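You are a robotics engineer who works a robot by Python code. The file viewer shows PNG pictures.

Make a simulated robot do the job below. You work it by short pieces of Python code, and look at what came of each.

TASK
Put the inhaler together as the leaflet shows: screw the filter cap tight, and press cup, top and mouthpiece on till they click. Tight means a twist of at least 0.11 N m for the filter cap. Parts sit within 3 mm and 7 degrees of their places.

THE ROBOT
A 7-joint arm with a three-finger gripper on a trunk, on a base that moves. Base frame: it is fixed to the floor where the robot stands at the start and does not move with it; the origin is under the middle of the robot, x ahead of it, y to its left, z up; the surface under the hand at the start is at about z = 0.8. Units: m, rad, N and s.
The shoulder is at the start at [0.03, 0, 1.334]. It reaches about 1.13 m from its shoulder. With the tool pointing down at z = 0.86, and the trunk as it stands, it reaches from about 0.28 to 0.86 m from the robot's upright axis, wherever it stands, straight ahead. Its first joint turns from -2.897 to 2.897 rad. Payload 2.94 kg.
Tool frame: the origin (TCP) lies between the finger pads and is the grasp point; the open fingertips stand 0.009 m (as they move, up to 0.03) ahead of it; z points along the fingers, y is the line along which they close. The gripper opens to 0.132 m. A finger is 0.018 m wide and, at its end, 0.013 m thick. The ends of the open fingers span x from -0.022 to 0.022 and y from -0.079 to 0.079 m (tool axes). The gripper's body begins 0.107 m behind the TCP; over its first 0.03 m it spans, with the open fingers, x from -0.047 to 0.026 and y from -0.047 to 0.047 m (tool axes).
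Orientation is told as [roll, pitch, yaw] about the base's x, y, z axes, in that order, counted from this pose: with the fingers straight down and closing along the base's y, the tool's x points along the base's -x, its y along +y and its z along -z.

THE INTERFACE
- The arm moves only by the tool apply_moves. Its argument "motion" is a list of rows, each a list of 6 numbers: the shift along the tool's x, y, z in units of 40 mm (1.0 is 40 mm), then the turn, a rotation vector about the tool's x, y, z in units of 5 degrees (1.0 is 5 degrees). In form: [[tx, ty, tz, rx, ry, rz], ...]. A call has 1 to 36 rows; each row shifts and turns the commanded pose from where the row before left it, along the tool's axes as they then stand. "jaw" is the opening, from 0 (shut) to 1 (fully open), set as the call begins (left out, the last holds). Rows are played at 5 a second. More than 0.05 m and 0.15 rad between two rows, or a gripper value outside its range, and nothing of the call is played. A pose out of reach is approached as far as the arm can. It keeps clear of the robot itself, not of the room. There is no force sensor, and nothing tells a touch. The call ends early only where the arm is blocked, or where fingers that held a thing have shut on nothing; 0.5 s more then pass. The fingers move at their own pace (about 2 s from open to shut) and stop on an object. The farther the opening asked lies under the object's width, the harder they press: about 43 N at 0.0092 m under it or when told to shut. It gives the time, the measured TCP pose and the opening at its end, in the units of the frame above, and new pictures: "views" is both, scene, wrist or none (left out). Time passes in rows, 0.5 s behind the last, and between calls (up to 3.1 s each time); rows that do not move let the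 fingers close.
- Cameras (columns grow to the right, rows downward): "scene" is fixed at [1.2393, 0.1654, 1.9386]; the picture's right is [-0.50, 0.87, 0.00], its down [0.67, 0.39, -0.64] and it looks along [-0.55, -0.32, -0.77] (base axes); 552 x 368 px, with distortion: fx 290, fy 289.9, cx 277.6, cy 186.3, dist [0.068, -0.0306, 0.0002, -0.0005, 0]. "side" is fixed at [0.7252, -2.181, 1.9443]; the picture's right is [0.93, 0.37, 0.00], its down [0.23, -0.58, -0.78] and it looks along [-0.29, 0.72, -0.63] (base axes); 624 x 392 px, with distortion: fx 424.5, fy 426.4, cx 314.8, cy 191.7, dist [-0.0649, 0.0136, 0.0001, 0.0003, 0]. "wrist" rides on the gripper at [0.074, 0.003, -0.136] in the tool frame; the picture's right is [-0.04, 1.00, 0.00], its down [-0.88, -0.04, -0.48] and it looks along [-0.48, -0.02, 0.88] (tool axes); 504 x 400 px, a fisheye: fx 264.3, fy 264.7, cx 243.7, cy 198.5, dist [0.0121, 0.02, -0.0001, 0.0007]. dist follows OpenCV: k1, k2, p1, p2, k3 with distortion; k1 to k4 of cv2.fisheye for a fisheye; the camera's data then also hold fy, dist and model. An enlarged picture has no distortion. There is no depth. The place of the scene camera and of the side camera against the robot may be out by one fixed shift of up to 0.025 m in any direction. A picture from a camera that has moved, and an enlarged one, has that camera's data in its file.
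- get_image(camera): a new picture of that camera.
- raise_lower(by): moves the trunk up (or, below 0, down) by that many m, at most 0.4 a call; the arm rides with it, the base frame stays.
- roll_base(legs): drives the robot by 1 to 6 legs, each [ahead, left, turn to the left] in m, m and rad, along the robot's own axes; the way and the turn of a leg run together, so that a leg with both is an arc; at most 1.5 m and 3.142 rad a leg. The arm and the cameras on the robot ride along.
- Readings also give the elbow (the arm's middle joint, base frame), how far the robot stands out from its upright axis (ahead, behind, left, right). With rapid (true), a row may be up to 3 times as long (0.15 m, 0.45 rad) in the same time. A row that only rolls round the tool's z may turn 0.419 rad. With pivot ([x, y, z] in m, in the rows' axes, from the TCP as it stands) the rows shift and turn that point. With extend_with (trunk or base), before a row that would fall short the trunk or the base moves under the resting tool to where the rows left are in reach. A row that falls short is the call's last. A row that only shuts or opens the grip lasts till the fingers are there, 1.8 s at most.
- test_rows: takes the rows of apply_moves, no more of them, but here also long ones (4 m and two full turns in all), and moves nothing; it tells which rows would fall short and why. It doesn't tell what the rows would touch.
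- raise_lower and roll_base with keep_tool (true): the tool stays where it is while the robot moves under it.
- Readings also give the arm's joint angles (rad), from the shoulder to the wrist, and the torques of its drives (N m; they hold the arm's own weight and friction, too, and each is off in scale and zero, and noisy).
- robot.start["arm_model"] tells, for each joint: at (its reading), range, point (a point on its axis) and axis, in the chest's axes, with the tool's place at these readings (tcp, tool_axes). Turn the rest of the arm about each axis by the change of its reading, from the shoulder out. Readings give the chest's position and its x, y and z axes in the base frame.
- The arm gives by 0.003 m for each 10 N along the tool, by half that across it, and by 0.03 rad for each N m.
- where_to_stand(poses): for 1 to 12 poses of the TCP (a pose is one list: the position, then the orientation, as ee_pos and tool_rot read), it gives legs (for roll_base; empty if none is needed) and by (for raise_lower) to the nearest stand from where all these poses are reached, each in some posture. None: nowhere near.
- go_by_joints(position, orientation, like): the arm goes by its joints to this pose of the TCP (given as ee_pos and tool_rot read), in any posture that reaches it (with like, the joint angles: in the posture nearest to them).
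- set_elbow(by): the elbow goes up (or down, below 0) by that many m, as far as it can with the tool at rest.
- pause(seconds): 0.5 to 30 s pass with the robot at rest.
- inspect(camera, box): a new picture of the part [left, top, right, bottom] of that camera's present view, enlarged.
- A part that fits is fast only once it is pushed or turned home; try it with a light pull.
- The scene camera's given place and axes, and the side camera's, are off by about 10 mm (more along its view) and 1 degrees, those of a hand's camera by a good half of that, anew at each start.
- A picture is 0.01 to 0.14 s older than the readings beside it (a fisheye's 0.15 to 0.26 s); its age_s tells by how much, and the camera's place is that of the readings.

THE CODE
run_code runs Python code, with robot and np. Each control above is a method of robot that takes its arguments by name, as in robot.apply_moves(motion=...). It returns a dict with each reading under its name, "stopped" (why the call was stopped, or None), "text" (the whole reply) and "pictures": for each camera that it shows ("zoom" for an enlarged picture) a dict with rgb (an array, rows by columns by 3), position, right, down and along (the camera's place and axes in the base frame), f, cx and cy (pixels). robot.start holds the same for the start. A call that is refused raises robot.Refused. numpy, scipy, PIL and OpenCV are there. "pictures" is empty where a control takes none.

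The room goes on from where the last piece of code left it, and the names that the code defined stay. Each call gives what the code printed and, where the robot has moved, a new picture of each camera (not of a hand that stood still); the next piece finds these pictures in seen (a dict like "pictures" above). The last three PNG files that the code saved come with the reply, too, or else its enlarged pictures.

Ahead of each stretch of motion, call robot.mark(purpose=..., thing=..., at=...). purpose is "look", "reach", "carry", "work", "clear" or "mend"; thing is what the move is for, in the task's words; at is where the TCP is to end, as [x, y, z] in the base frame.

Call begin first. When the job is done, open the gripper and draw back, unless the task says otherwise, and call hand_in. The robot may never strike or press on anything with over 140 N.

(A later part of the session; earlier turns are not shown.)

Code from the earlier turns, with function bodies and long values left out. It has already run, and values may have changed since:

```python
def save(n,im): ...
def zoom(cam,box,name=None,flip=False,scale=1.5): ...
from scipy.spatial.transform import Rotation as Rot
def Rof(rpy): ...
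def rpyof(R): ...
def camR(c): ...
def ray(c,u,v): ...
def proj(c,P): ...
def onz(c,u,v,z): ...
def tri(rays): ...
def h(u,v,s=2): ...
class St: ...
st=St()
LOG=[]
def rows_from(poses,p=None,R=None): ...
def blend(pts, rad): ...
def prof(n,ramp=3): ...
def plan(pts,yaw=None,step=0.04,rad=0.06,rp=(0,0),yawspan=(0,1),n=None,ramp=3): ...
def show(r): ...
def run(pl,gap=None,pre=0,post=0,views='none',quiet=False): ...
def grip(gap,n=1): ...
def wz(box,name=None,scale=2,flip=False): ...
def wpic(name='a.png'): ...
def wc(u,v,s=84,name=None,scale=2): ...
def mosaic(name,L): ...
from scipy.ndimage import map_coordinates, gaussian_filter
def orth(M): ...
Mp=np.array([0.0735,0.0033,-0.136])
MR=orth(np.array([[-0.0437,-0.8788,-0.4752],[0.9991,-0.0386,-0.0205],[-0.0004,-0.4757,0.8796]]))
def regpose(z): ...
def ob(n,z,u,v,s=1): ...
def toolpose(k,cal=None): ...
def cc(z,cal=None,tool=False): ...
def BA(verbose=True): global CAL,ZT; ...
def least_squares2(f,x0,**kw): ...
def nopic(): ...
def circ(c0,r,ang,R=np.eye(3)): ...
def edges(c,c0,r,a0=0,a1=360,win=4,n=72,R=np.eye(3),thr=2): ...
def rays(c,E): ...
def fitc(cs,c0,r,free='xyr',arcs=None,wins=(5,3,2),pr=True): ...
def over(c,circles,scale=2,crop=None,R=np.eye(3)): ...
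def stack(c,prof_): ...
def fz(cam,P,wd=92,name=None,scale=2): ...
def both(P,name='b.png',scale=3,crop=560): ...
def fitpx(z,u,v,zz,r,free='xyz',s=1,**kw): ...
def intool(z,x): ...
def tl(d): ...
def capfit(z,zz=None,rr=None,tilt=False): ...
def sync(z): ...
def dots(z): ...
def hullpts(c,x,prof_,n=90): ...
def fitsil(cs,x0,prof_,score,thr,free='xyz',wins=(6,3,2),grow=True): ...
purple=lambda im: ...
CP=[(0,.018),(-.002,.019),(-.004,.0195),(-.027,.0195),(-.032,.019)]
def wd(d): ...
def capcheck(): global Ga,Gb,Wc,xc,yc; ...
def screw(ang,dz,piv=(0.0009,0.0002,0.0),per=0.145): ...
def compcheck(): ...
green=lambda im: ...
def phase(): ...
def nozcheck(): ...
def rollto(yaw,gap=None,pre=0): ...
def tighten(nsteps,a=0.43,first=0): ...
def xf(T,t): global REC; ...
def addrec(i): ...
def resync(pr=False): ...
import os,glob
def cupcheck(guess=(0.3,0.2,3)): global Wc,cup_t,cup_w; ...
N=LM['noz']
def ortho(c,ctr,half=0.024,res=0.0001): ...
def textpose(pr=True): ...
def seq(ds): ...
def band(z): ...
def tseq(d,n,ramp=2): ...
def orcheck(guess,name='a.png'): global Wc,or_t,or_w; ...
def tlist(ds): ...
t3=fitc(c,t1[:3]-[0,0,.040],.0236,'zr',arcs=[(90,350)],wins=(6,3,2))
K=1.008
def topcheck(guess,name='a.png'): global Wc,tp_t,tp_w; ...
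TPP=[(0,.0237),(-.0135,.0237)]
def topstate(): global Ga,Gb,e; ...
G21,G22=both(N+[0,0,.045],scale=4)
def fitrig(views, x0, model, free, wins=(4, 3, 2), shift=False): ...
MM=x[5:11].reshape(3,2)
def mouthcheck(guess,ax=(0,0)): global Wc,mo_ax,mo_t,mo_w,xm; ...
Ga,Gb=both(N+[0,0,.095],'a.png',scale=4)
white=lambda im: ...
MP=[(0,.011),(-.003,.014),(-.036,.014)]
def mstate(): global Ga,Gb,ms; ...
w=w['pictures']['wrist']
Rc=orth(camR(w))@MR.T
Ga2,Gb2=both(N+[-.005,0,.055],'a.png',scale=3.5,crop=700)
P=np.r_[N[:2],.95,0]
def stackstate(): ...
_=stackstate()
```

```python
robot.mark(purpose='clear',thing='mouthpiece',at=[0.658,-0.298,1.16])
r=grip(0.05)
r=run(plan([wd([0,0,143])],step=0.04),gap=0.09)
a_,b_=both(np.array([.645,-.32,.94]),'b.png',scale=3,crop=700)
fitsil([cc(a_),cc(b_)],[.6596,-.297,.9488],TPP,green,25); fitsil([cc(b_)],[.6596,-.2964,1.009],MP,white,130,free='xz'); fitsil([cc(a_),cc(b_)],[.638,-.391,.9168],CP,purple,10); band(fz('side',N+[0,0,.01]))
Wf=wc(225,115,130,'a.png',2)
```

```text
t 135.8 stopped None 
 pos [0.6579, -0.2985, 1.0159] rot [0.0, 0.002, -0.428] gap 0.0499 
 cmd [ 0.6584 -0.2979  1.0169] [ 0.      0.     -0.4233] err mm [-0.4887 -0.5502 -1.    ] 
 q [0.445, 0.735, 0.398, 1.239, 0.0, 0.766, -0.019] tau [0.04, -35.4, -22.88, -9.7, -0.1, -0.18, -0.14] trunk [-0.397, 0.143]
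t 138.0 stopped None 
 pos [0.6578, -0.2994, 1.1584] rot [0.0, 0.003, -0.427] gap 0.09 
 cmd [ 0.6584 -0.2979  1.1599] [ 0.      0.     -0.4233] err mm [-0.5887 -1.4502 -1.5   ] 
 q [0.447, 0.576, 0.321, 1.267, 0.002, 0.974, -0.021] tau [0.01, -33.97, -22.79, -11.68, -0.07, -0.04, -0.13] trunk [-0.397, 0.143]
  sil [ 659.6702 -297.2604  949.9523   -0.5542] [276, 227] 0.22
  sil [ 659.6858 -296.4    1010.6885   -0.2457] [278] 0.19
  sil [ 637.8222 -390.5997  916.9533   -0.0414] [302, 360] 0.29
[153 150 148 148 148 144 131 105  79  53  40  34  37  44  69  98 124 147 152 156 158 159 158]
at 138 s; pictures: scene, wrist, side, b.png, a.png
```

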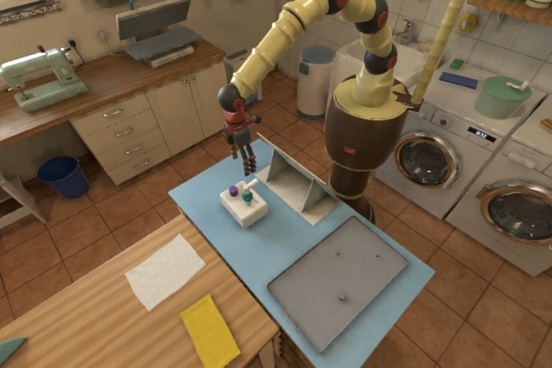

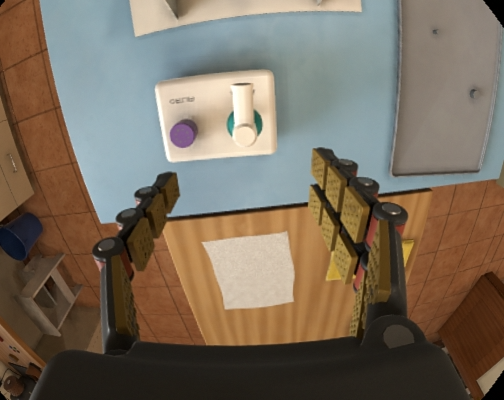

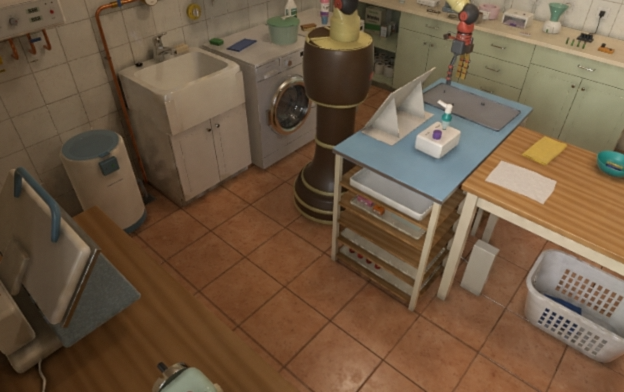

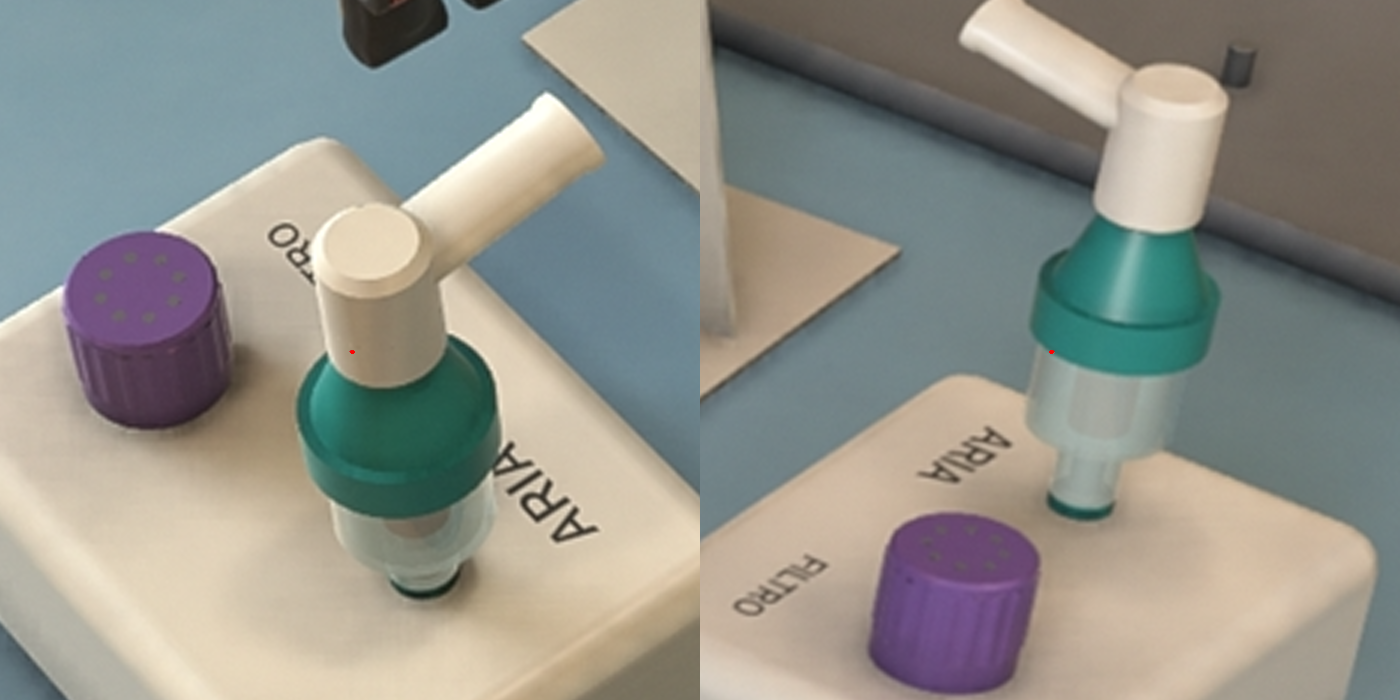

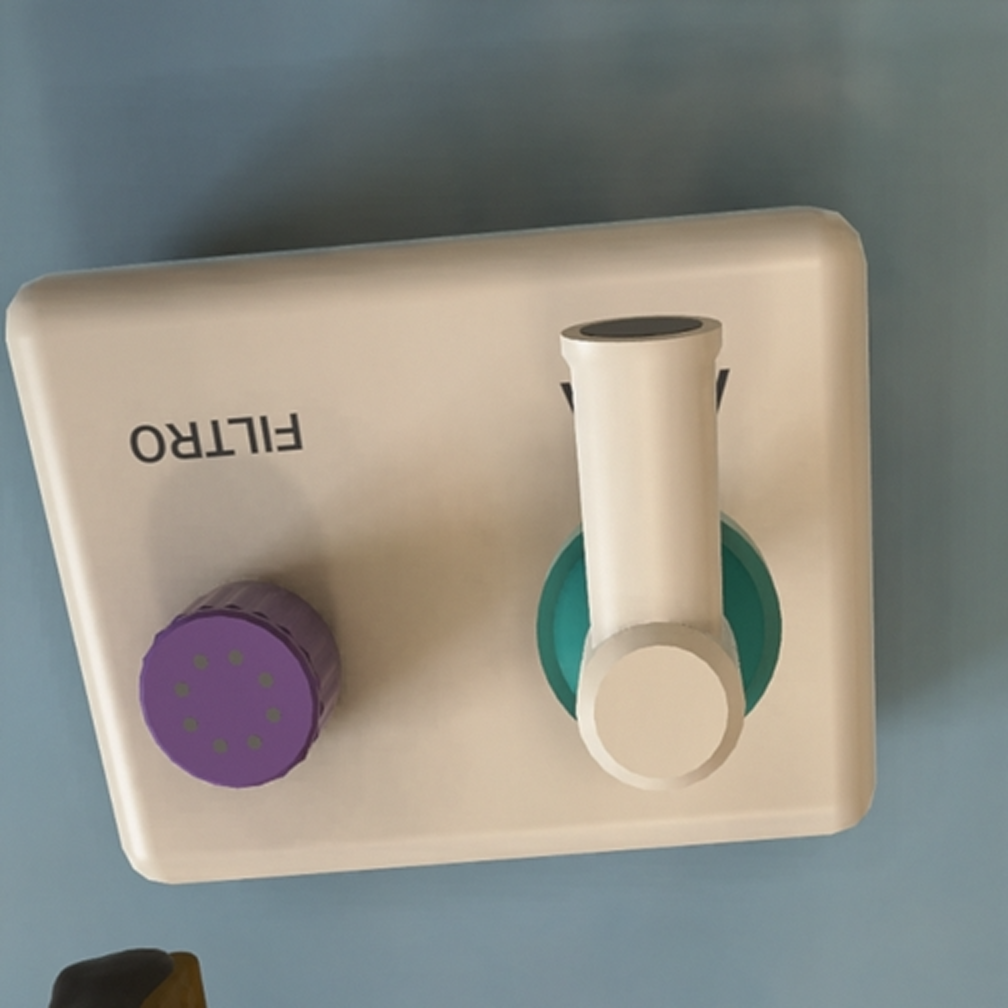

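```python
A,B=both(N+[0,0,.045],'b.png',scale=4)
def prof1(z,r_,z0,z1,ch=0):
    c=cc(z); d=c['position'][:2]-N[:2]; d/=np.linalg.norm(d); zz=np.arange(z0,z1,.0005); out=0
    for a in np.linspace(-.3,.3,7):
        dd=Rot.from_rotvec([0,0,a]).apply(np.r_[d,0])[:2]; q=proj(c,np.c_[np.tile(np.array([.6594,-.297])+dd*r_,(len(zz),1)),zz]); out=out+map_coordinates(z['rgb'][...,ch].astype(float),[q[:,1],q[:,0]],order=1)/7
    print(out.round().astype(int))
for z in (G22,Gb2,_[1],B): prof1(z,.0237,.932,.941)
for z in (G21,Ga2,_[0],A): prof1(z,.0237,.932,.941)
print('mouthpiece lower edge')
for z in (Gb2,_[1],B): prof1(z,.014,.968,.978)
fitsil([cc(A),cc(B)],[.6596,-.297,.9488],TPP,green,25)
c=cc(Wf); v=onz(c,*h(641,329),1.0064)-onz(c,*h(661,711),1.008); e1=onz(c,*h(180,882),.878); e2=onz(c,*h(830,833),.878); e=e2-e1
print('spout',np.degrees(np.arctan2(v[1],v[0])),'front normal',np.degrees(np.arctan2(e[1],e[0]))+90)
capfit(wc(183,132),zz=.9162)
P=np.r_[N[:2],.94,0]
save('b.png',np.hstack([over(cc(z),[P],5,640)[:,140:500] for z in (G22,B,G21,A)]))
```

```text
[159 159 159 158 158 157 153 140 115  88  68  57  53  51  51  50  50  50]
[159 159 159 159 159 159 158 158 155 149 133 110  85  67  57  53  52  51]
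[159 159 158 158 158 157 154 145 123  96  72  57  52  50  49  49  49  49]
[159 159 159 159 159 159 159 159 156 147 123  95  71  57  52  50  50  49]
[110 109 109 108 104  93  79  65  52  45  43  41  41  40  40  40  39  40]
[109 107 100  88  74  61  50  46  45  44  43  43  43  43  43  42  42  42]
[108 107 107 106 103  89  74  61  50  43  42  41  40  40  39  39  39  39]
[110 109 109 109 108 108 106  95  82  67  54  45  43  41  40  40  39  39]
mouthpiece lower edge
[ 92  92  91  91  90  88  87  86  85  84  84  84  84  89 105 132 166 188 199 200 199]
[ 91  90  90  89  88  86  86  86  86  86  95 115 151 186 207 213 210 208 207 205 203]
[ 92  91  91  91  90  88  87  86  86  86  87  86  95 116 153 190 215 221 221 220 220]
  sil [ 659.6378 -297.2252  950.0381   -0.4801] [279, 244] 0.27
spout 156.5217215416615 front normal 157.81904911288436
Traceback (most recent call last):
  File "code78", line 15, in <module>
    capfit(wc(183,132),zz=.9162)
    ~~~~~~^^^^^^^^^^^^^^^^^^^^^^
  File "code24", line 15, in capfit
    s=_ls(f,[m[0],m[1],.01 if zz else z0,ph]+([0,0] if tilt else []),method='lm'); print('  cap',s.x,len(E),'rms',round(float(np.sqrt(np.mean(s.fun**2))),3)); return s.x
ValueError: Method 'lm' doesn't work when the number of residuals is less than the number of variables.
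at 138 s; pictures: b.png
```

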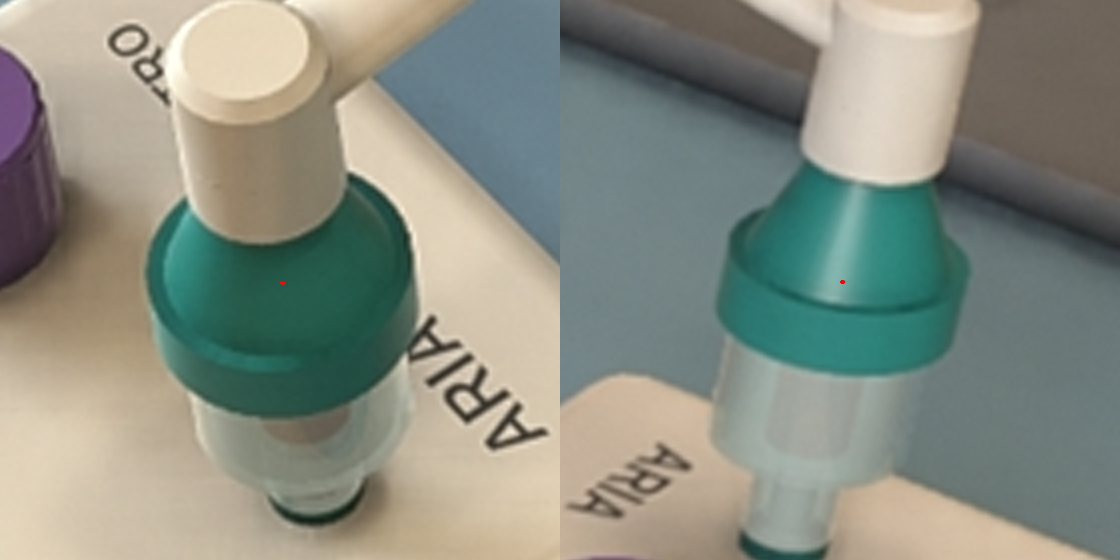

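```python
addrec(len(LOG)-2); cc(Wf); addrec(len(LOG)-1)
c=cc(Wf); s1=fitc(c,[.6594,-.297,.951],t3[3]*K,'xy',arcs=[(20,110)],wins=(8,4,2)); s1=fitc([c,c],s1[:3],t3[3]*K,'xy',arcs=[(20,110),(200,290)],wins=(4,3,2)); ci=intool(Wf,s1)*1000; print(ci)
p,R=toolpose(Wf['k']); d=(np.r_[s1[:2],.963]-p)*1000; print(d)
assert np.linalg.norm(d[:2])<5
robot.mark(purpose='mend',thing='top',at=[0.6594,-0.297,0.963])
r=run(([(wd(d*u),st.R.copy()) for u in prof(9)],st.yaw),gap=0.066,post=1)
Wk=wc(245,180,150,'a.png',1.6); Ga,Gb=both(N+[0,0,.055],scale=3)
```

```text
circle [ 659.1571 -297.7454  951.       23.6956] n 72 med px 0.01
  circle [ 659.2326 -297.722   951.       23.6956] n 142 med px 0.22
[ -1.5136   1.6438 207.31  ]
[   1.3558    1.019  -195.3151]
t 140.3 stopped None 
 pos [0.6576, -0.2968, 0.9646] rot [0.0, 0.005, -0.427] gap 0.0658 
 cmd [ 0.6597 -0.2969  0.9646] [ 0.      0.     -0.4233] err mm [-2.1445  0.1308  0.0151] 
 q [0.443, 0.808, 0.428, 1.196, 0.002, 0.71, -0.017] tau [0.52, -35.41, -22.62, -9.51, -0.02, -0.09, -0.2] trunk [-0.397, 0.143]
at 140 s; pictures: scene, wrist, side, a.png, b.png
```

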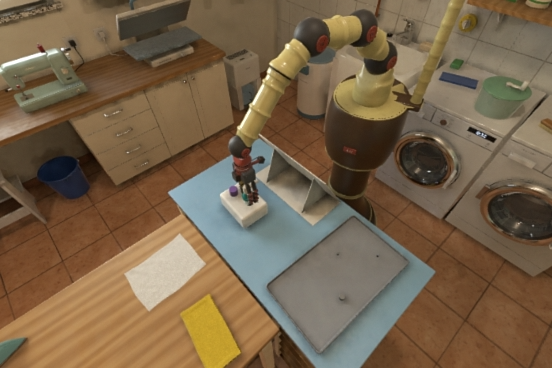

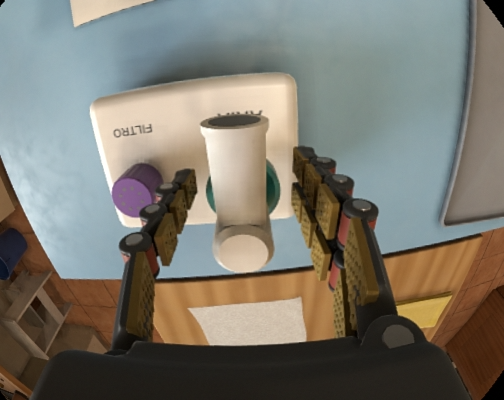

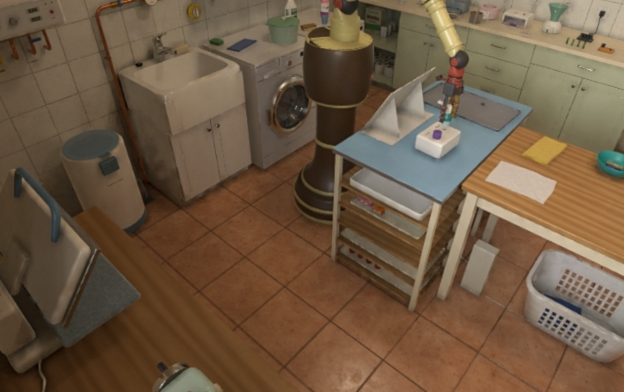

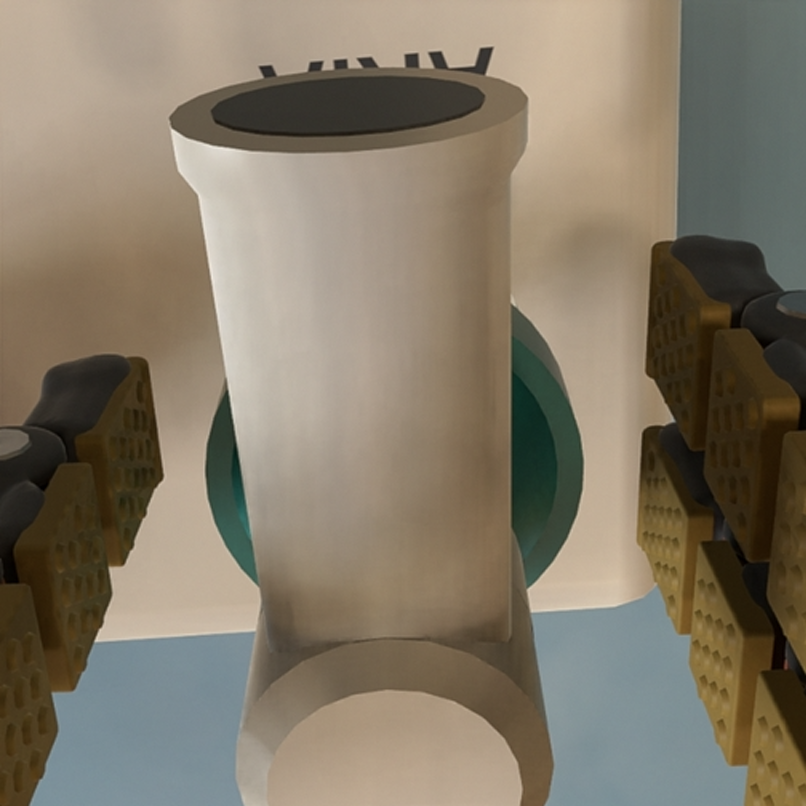

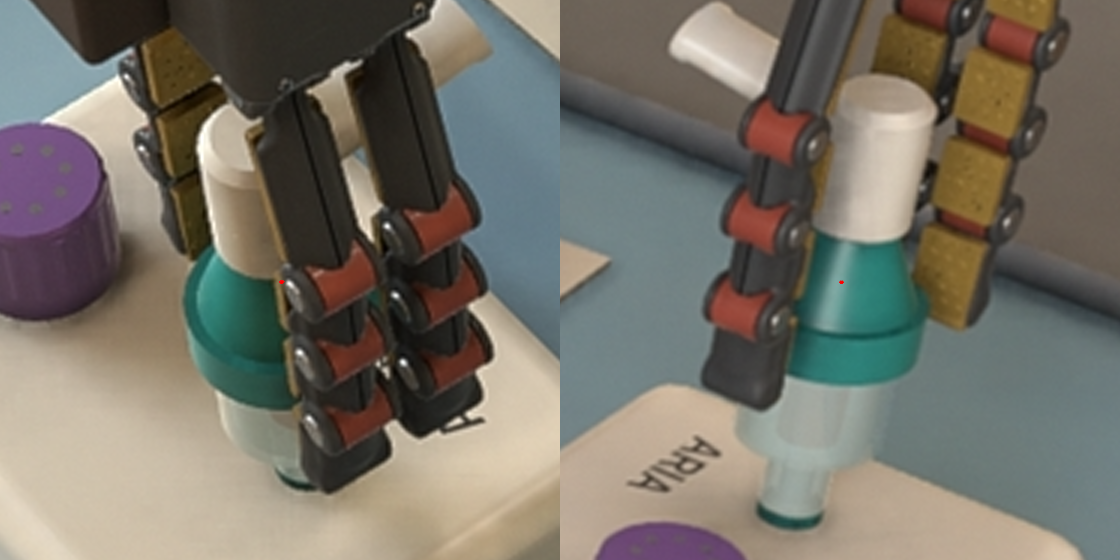

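```python
def skirt(guess=None,name='a.png'):
    global Wk,sk_t,sk_w,mt_t,mt_w
    Wk=wc(245,190,100); c=cc(Wk); p,R=toolpose(Wk['k']); g=np.array([.6594,-.297,.951]) if guess is None else p+R@(np.array(guess)/1e3)
    s1=fitc([c,c],g,t3[3]*K,'xy',arcs=[(30,85),(215,275)],wins=(12,6,3)); s1=fitc([c,c],s1[:3],t3[3]*K,'xyz',arcs=[(30,105),(215,275)],wins=(3,2,1.5))
    sk_w=s1; sk_t=intool(Wk,s1)*1000
    Wm=wc(245,246,84); cm=cc(Wm); a=fitc(cm,s1[:3]+[0,0,.058],MM[0,1],'xy',wins=(14,8,4,2),pr=False); a=fitc(cm,a[:3],MM[0,1],'xyz',wins=(4,3,2)); mt_w=a; mt_t=intool(Wm,a)*1000
    print('skirt tool',sk_t,'mouth top tool',mt_t,'rpy',rpyof(R)); mosaic(name,[over(c,[s1],1),over(cm,[a],1)])
zs=textpose(); skirt(); SK0=sk_w.copy(); MT0=mt_w.copy()
```

```text
text [-4.0542  4.5689] 0.99 1.0
  posefix [-0.3056  0.9084 -0.4516  0.6792 -0.0312 -0.5225]
  circle [ 659.084  -296.8364  951.       23.6956] n 144 med px 0.49
  circle [ 659.3112 -296.9571  950.608    23.6956] n 142 med px 0.22
  circle [ 659.8228 -297.4014 1009.6912   11.0113] n 65 med px 0.44
skirt tool [-2.3874 -0.8047 13.0247] mouth top tool [ -2.7094  -0.9899 -46.0613] rpy [ 0.0001  0.0055 -0.4275]
at 140 s; pictures: a.png
```

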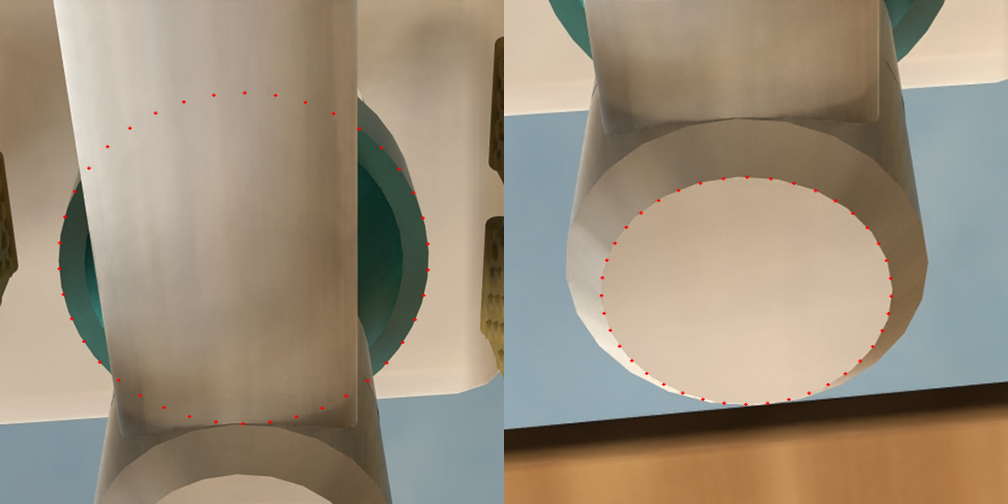

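```python
r=run(tlist([(-2.0,-1.0,1.0)]),gap=0.054,post=2); skirt((-.4,.2,12))
zfree=st.p[2]-st.last['ee_pos'][2]; pfree=st.p-np.array(st.last['ee_pos'])
if abs(sk_t[1]-.2)<.5 and abs(sk_t[0]+.3)<1.2:
    r=grip(0.040); zs=textpose(); skirt(sk_t); _=stackstate()
```

```text
t 141.1 stopped None 
 pos [0.659, -0.2984, 0.9624] rot [-0.005, -0.001, -0.428] gap 0.0539 
 cmd [ 0.6612 -0.2987  0.9636] [ 0.      0.     -0.4233] err mm [-2.1573  0.264  -1.1849] 
 q [0.443, 0.81, 0.428, 1.192, -0.005, 0.705, -0.012] tau [0.42, -35.26, -22.74, -9.69, -0.05, -0.15, -0.04] trunk [-0.397, 0.143]
  circle [ 658.749  -297.5276  951.1144   23.6956] n 144 med px 0.68
  circle [ 659.1631 -297.7391  950.4995   23.6956] n 142 med px 0.23
  circle [ 659.6404 -298.1427 1009.6438   11.0113] n 67 med px 0.46
skirt tool [ 0.0883  0.1927 12.614 ] mouth top tool [ -0.6279  -0.265  -46.5274] rpy [-0.0049 -0.0019 -0.4273]
t 142.1 stopped None 
 pos [0.659, -0.2983, 0.9624] rot [0.0, -0.001, -0.427] gap 0.0464 
 cmd [ 0.6612 -0.2987  0.9636] [ 0.      0.     -0.4233] err mm [-2.1573  0.364  -1.1849] 
 q [0.445, 0.81, 0.428, 1.192, 0.002, 0.705, -0.017] tau [0.59, -35.84, -23.62, -9.69, -0.07, -0.13, -0.22] trunk [-0.397, 0.143]
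  text [-4.2939 -1.6582] 0.988 1.0
  posefix [ 0.5767  0.3936 -0.1984  0.2899 -0.374   0.1009]
  circle [ 659.3035 -297.3294  949.9089   23.6956] n 140 med px 0.28
  circle [ 659.4418 -297.3965  949.7472   23.6956] n 135 med px 0.22
  circle [ 660.327  -297.5783 1008.7277   11.0113] n 68 med px 0.36
skirt tool [-0.1786  0.3068 12.7762] mouth top tool [ -1.1582   0.5091 -46.2028] rpy [ 0.     -0.0017 -0.4271]
  sil [ 660.122  -297.5913  950.1876   -0.9305] [127, 142] 0.22
[151 149 147 147 146 143 130 105  78  52  39  34  36  42  69  99 125 147 153 157 159 160 159]
at 142 s; pictures: scene, wrist, side, a.png, b.png
```

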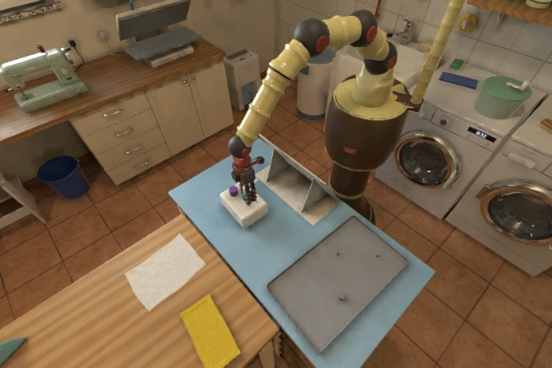

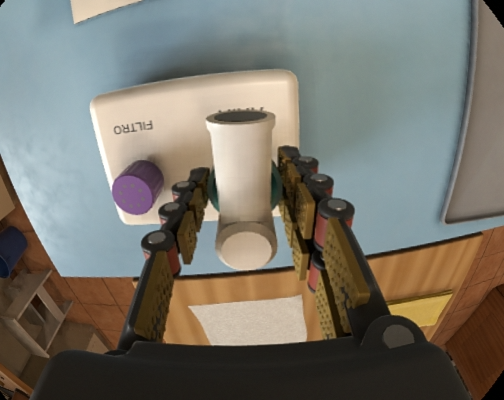

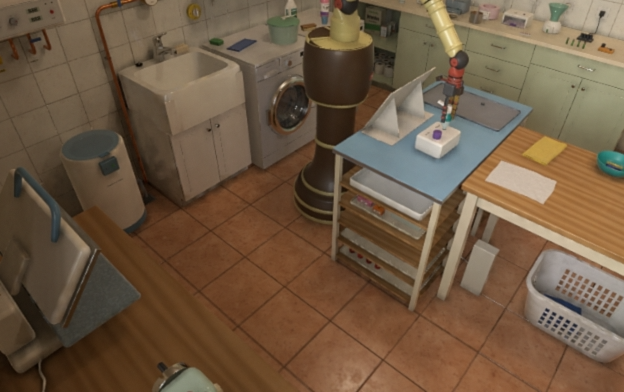

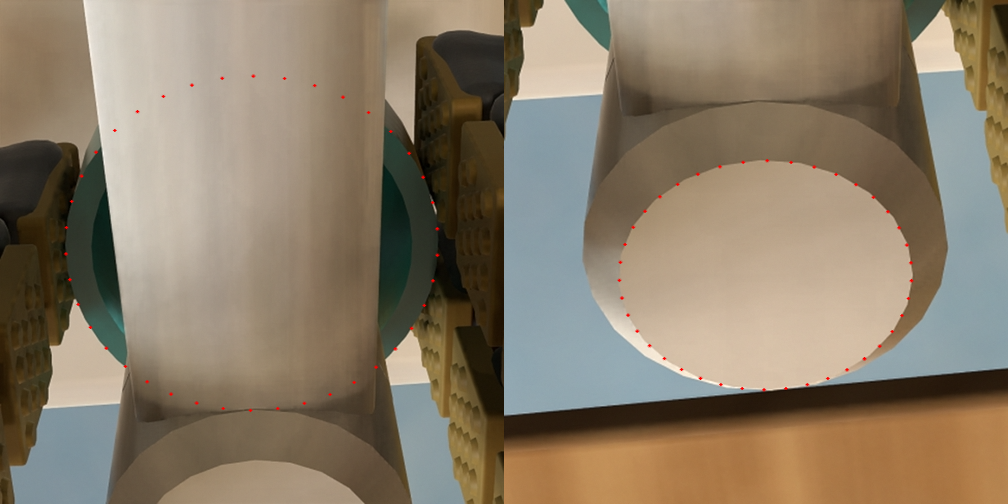

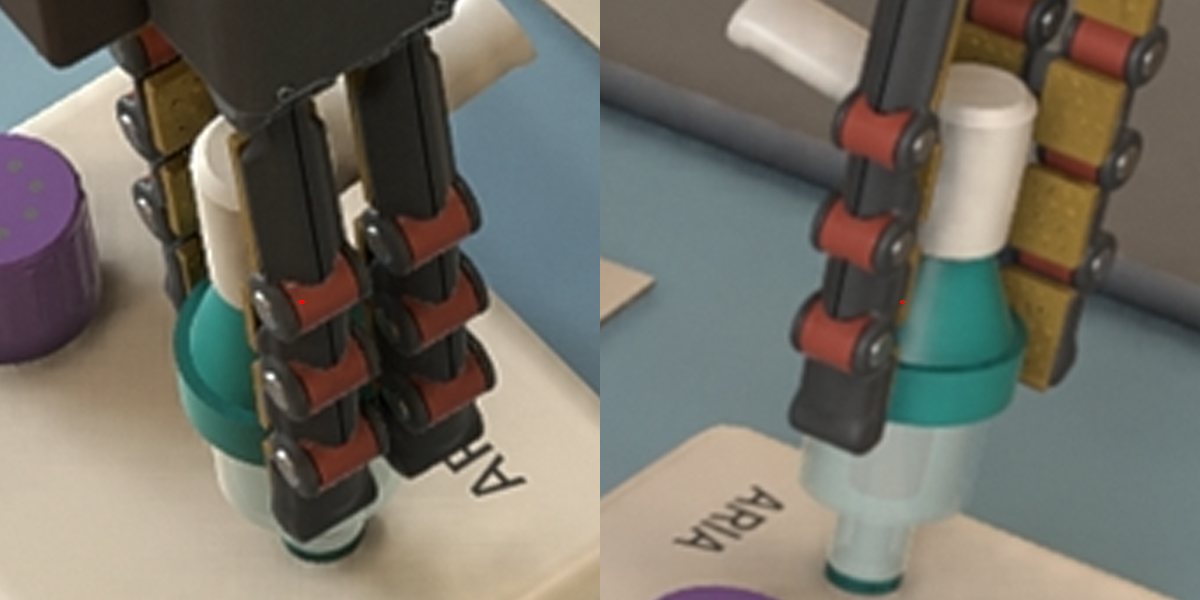

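```python
SK1=sk_w.copy(); z0=st.last['ee_pos'][2]
r=run(seq([(0,0,1.2),(0,0,2.6)]))
if r['ee_pos'][2]-z0>0.0012:
    r=run(seq([(0,0,z) for z in (4,10,17,22)]),post=1)
zs=textpose(); skirt(sk_t); print('shift',(sk_w-SK1)*1000)
Ga,Gb=both(N+[-.005,0,.055],'b.png',scale=3.5,crop=600); band(fz('side',N+[0,0,.01]))
```

```text
t 142.9 stopped None 
 pos [0.6593, -0.2987, 0.9651] rot [0.0, 0.001, -0.427] gap 0.0464 
 cmd [ 0.6612 -0.2987  0.9662] [ 0.      0.     -0.4233] err mm [-1.8573 -0.036  -1.0849] 
 q [0.443, 0.808, 0.426, 1.192, 0.0, 0.709, -0.017] tau [0.53, -36.5, -24.99, -10.88, -0.17, -0.34, -0.09] trunk [-0.397, 0.143]
t 144.2 stopped None 
 pos [0.6592, -0.2996, 0.9868] rot [0.0, -0.001, -0.427] gap 0.0464 
 cmd [ 0.6612 -0.2987  0.9882] [ 0.      0.     -0.4233] err mm [-1.9573 -0.936  -1.3849] 
 q [0.445, 0.775, 0.419, 1.208, 0.0, 0.733, -0.017] tau [0.49, -34.93, -22.95, -9.73, -0.02, -0.09, -0.1] trunk [-0.397, 0.143]
  text [-2.9174  1.7199] 0.988 1.0
  posefix [-0.0027  0.5537 -0.2445  0.4759 -0.1021 -0.2365]
  circle [ 659.607  -297.8399  974.2387   23.6956] n 142 med px 0.22
  circle [ 659.623  -297.8429  974.2163   23.6956] n 136 med px 0.24
  circle [ 660.4869 -297.9459 1033.2397   11.0113] n 70 med px 0.34
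skirt tool [-0.2104  0.3324 12.7986] mouth top tool [ -1.1464   0.5387 -46.2234] rpy [-0.001  -0.0018 -0.4266]
shift [ 0.1812 -0.4463 24.4691  0.    ]
[154 152 150 150 150 146 132 106  79  52  39  34  36  42  68  98 123 146 151 156 158 159 158]
at 144 s; pictures: scene, wrist, side, a.png, b.png
```

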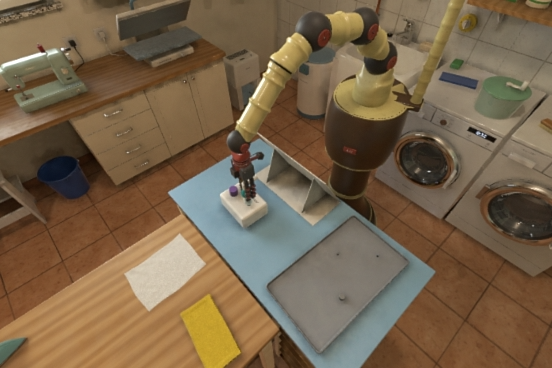

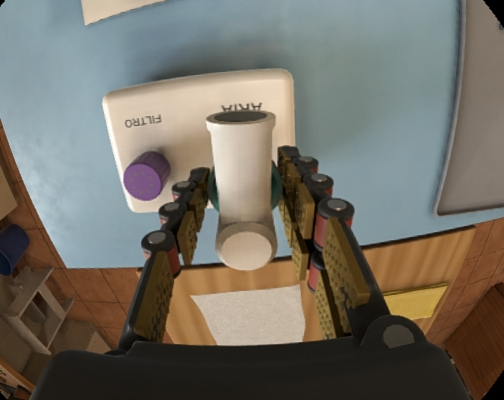

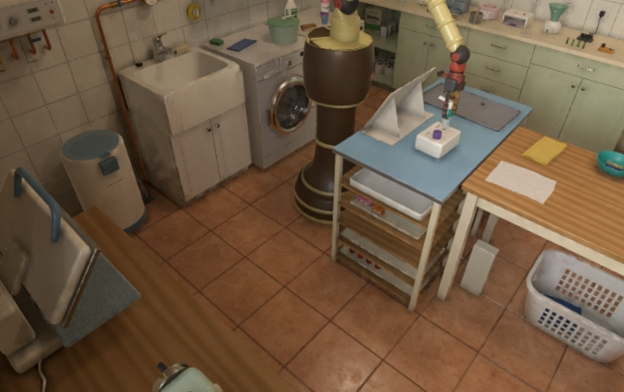

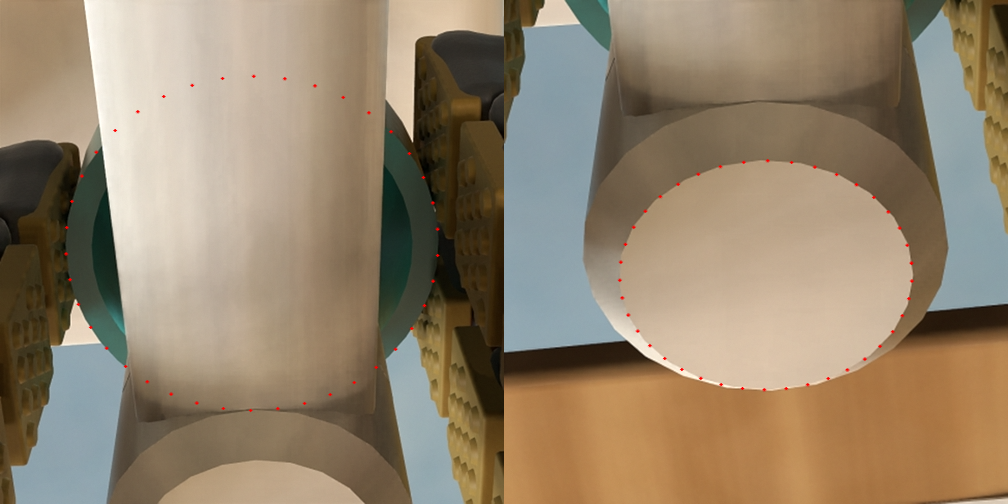

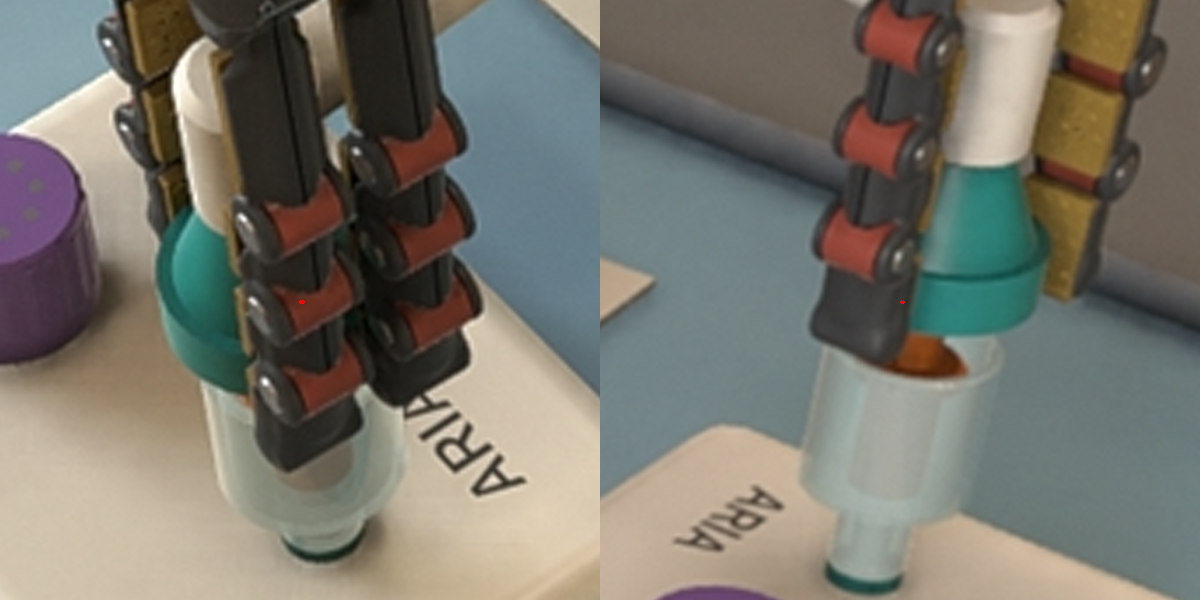

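```python
robot.mark(purpose='mend',thing='top',at=[0.659,-0.298,0.9613])
er=np.array([.911,-.412,0]); base=np.array([-.2,.65,0])
r=run(seq([base+[0,0,-z]-er*max(0,z-25.6)*.22 for z in (4,10,15,19.5,23.5,27,30,33)]),post=2)
def wrench(r,free=(0.5,-35.4,-23.0,-9.7,-0.06,-0.12)):
    q=r['joint angles']; d=np.array(r['joint torques'][:6])-free; rr=np.hypot(*r['ee_pos'][:2]); zz=r['ee_pos'][2]
    J=[(.03,1.334)]; J.append((J[0][0]+.2236*np.sin(q[1]),J[0][1]+.2236*np.cos(q[1]))); J.append((J[1][0]+.2275*np.sin(q[1]+q[2]),J[1][1]+.2275*np.cos(q[1]+q[2]))); J.append((rr,zz+.268))
    A_=np.array([[zz-b,rr-a] for a,b in J]); w=np.array([1,1,1,6]); s=np.linalg.lstsq(A_*w[:,None],d[[1,2,3,5]]*w,rcond=None)[0]; print('  radial N %.1f  press N %.1f  tangential N %.1f'%(s[0],s[1],-d[0]/rr))
def seatcheck():
    global A,B
    A,B=both(N+[0,0,.045],'b.png',scale=3.2)
    for z in (G22,B): prof1(z,.0237,.932,.941)
    prof1(B,.014,.968,.978); band(fz('side',N+[0,0,.01]))
wrench(r); zs=textpose(); skirt(sk_t); os.remove('a.png'); print('shift',(sk_w-SK1)*1000); seatcheck()
```

```text
t 146.2 stopped None 
 pos [0.6591, -0.2975, 0.9614] rot [0.001, -0.004, -0.428] gap 0.0464 
 cmd [ 0.6595 -0.2973  0.9552] [ 0.      0.     -0.4233] err mm [-0.3742 -0.1567  6.2151] 
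 q [0.445, 0.817, 0.428, 1.185, 0.005, 0.703, -0.021] tau [-1.16, -25.6, -16.41, -5.68, 0.1, -0.34, -0.15] trunk [-0.397, 0.143]
  radial N 0.9  press N 14.1  tangential N 2.3
  text [-1.6124  5.5452] 0.986 1.0
  posefix [-0.6332  0.6852 -0.3391  0.4965  0.1692 -0.585 ]
  circle [ 659.4326 -297.0754  948.2754   23.6956] n 140 med px 0.28
  circle [ 659.2714 -296.9982  948.535    23.6956] n 136 med px 0.23
  circle [ 660.0748 -297.3538 1007.5124   11.0113] n 68 med px 0.33
skirt tool [-0.187   0.3342 12.539 ] mouth top tool [ -1.334    0.4683 -46.4337] rpy [ 0.0021 -0.0046 -0.4285]
shift [-0.1704  0.3984 -1.2122  0.    ]
[159 159 159 158 158 157 153 140 115  88  68  57  53  51  51  50  50  50]
[125 124 124 124 124 124 124 120 104  83  65  54  50  49  48  48  48  48]
[ 73  73  73  73  72  71  71  71  71  71  76  86 109 135 150 157 157 157 158 159 159]
[148 146 145 146 145 143 130 105  79  53  40  34  36  41  67  96 123 146 152 156 158 159 158]
at 146 s; pictures: scene, wrist, side, b.png
```

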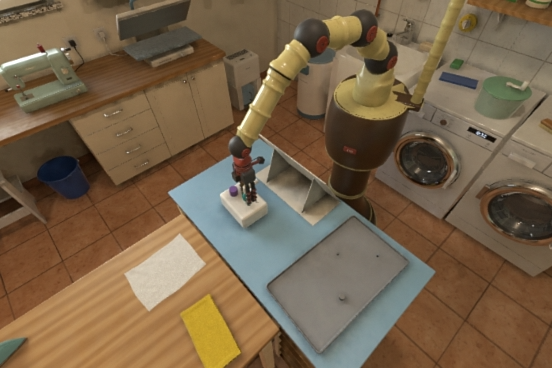

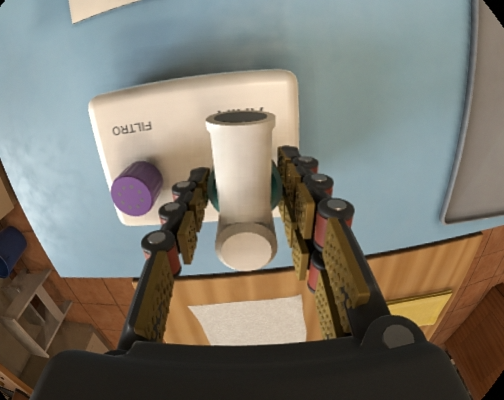

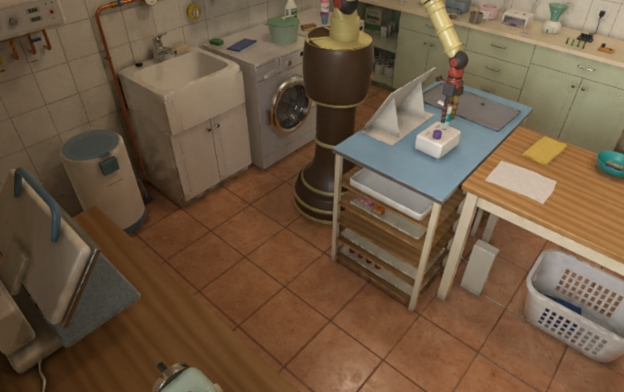

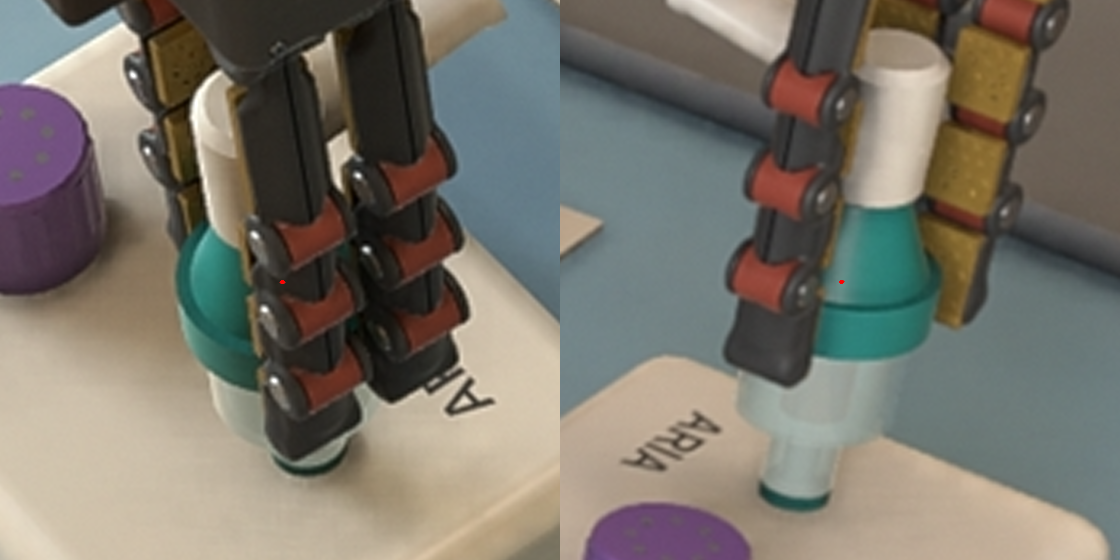

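```python
et=np.array([.412,.911,0])
r=run(seq([np.array([0,0,z])+er*z*.2-et*.6*z/9.3 for z in (3,6,8,9.3)]),post=2)
wrench(r); seatcheck()
```

```text
t 147.5 stopped None 
 pos [0.6592, -0.2977, 0.9615] rot [0.005, -0.002, -0.426] gap 0.0464 
 cmd [ 0.6609 -0.2987  0.9645] [ 0.      0.     -0.4233] err mm [-1.7214  0.9562 -2.9849] 
 q [0.445, 0.812, 0.429, 1.19, 0.007, 0.703, -0.024] tau [1.01, -37.86, -25.24, -11.39, -0.3, -0.64, -0.18] trunk [-0.397, 0.143]
  radial N 1.9  press N -2.4  tangential N -0.7
[159 159 159 158 158 157 153 140 115  88  68  57  53  51  51  50  50  50]
[126 124 124 123 123 123 122 116 100  79  63  53  49  48  48  48  48  49]
[ 75  74  74  73  73  73  73  73  73  74  80  91 116 142 155 159 157 157 157 158 158]
[148 146 145 146 146 143 130 105  78  52  39  34  36  41  67  97 123 146 151 155 158 159 157]
at 148 s; pictures: scene, wrist, side, b.png
```

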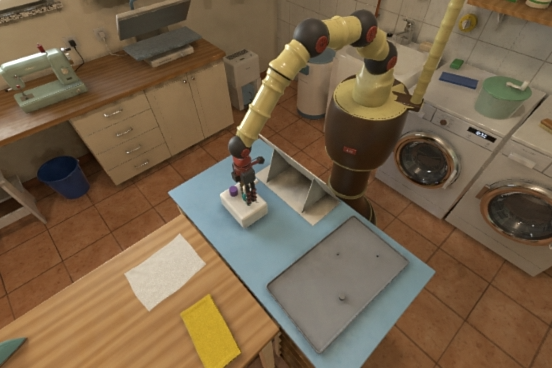

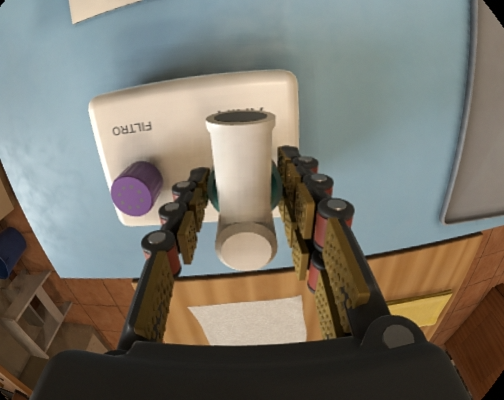

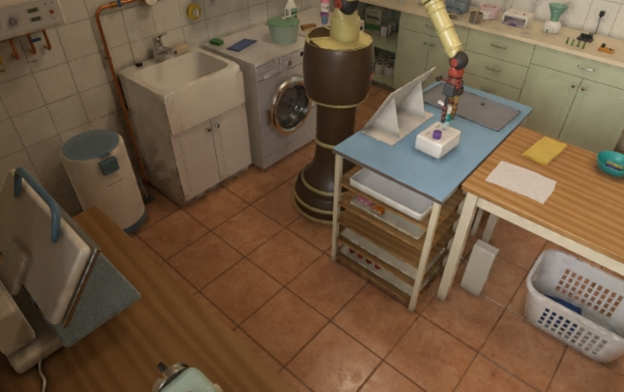

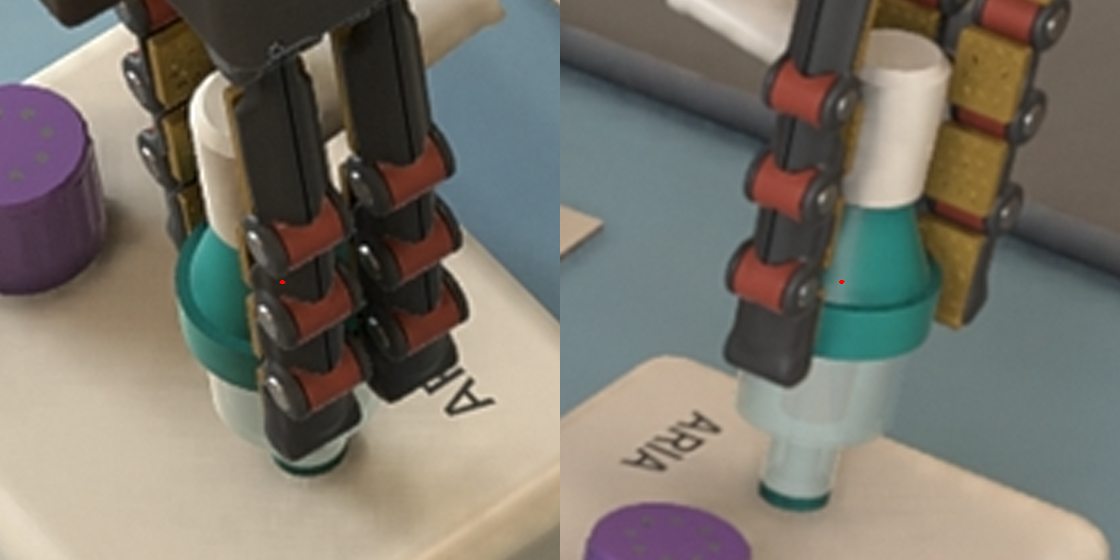

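```python
robot.mark(purpose='clear',thing='top',at=[0.659,-0.298,1.16])
r=run(seq([np.array([0,0,-2.2])-er*.7])); wrench(r)
r=grip(0.066); seatcheck()
r=run(([(wd(np.array([0,0,200])*u),st.R.copy()) for u in prof(8)],st.yaw),gap=0.10)
seatcheck(); a_,b_=both(np.array([.645,-.32,.94]),'b.png',scale=3,crop=700)
fitsil([cc(a_),cc(b_)],[.6596,-.297,.9488],TPP,green,25); fitsil([cc(a_),cc(b_)],[.638,-.391,.9168],CP,purple,10)
```

```text
t 147.9 stopped None 
 pos [0.6592, -0.2976, 0.9615] rot [0.005, -0.002, -0.426] gap 0.0464 
 cmd [ 0.6603 -0.2984  0.9623] [ 0.      0.     -0.4233] err mm [-1.0837  0.7678 -0.7849] 
 q [0.445, 0.812, 0.429, 1.19, 0.007, 0.702, -0.023] tau [1.08, -34.75, -23.68, -10.84, -0.18, -0.52, -0.25] trunk [-0.397, 0.143]
  radial N 1.6  press N 1.0  tangential N -0.8
t 148.9 stopped None 
 pos [0.6576, -0.2978, 0.9606] rot [0.005, -0.002, -0.426] gap 0.0666 
 cmd [ 0.6603 -0.2984  0.9623] [ 0.      0.     -0.4233] err mm [-2.6837  0.5678 -1.6849] 
 q [0.447, 0.812, 0.429, 1.19, 0.007, 0.703, -0.026] tau [0.25, -34.79, -22.57, -10.19, -0.12, -0.04, -0.21] trunk [-0.397, 0.143]
[159 159 159 158 158 157 153 140 115  88  68  57  53  51  51  50  50  50]
[155 155 155 156 156 158 156 147 122  91  66  50  46  45  44  44  44  44]
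[ 79  79  78  76  75  73  73  74  75  75  81  96 128 163 182 188 186 184 184 183 183]
[151 149 147 148 147 143 129 104  79  54  41  34  36  42  67  96 123 147 152 156 158 159 159]
t 150.9 stopped None 
 pos [0.6597, -0.2979, 1.162] rot [0.002, -0.001, -0.427] gap 0.1004 
 cmd [ 0.6603 -0.2984  1.1623] [ 0.      0.     -0.4233] err mm [-0.5837  0.4678 -0.2849] 
 q [0.445, 0.569, 0.332, 1.257, 0.007, 0.979, -0.021] tau [0.76, -32.22, -23.49, -11.42, -0.2, -0.05, -0.21] trunk [-0.397, 0.143]
[159 159 159 158 158 157 153 140 115  88  68  57  53  51  51  50  50  50]
[159 159 159 159 158 158 155 146 123  95  72  57  53  51  50  49  49  49]
[ 91  90  89  88  87  86  85  85  86  86  93 112 152 194 216 224 222 220 219 220 220]
[152 150 149 148 147 144 131 105  79  54  41  34  36  41  68  98 124 147 151 155 157 158 157]
  sil [ 659.5286 -296.9317  948.7856   -0.5377] [282, 228] 0.23
  sil [ 637.8237 -390.5341  916.8813   -0.001 ] [299, 359] 0.28
at 151 s; pictures: scene, wrist, side, b.png
```

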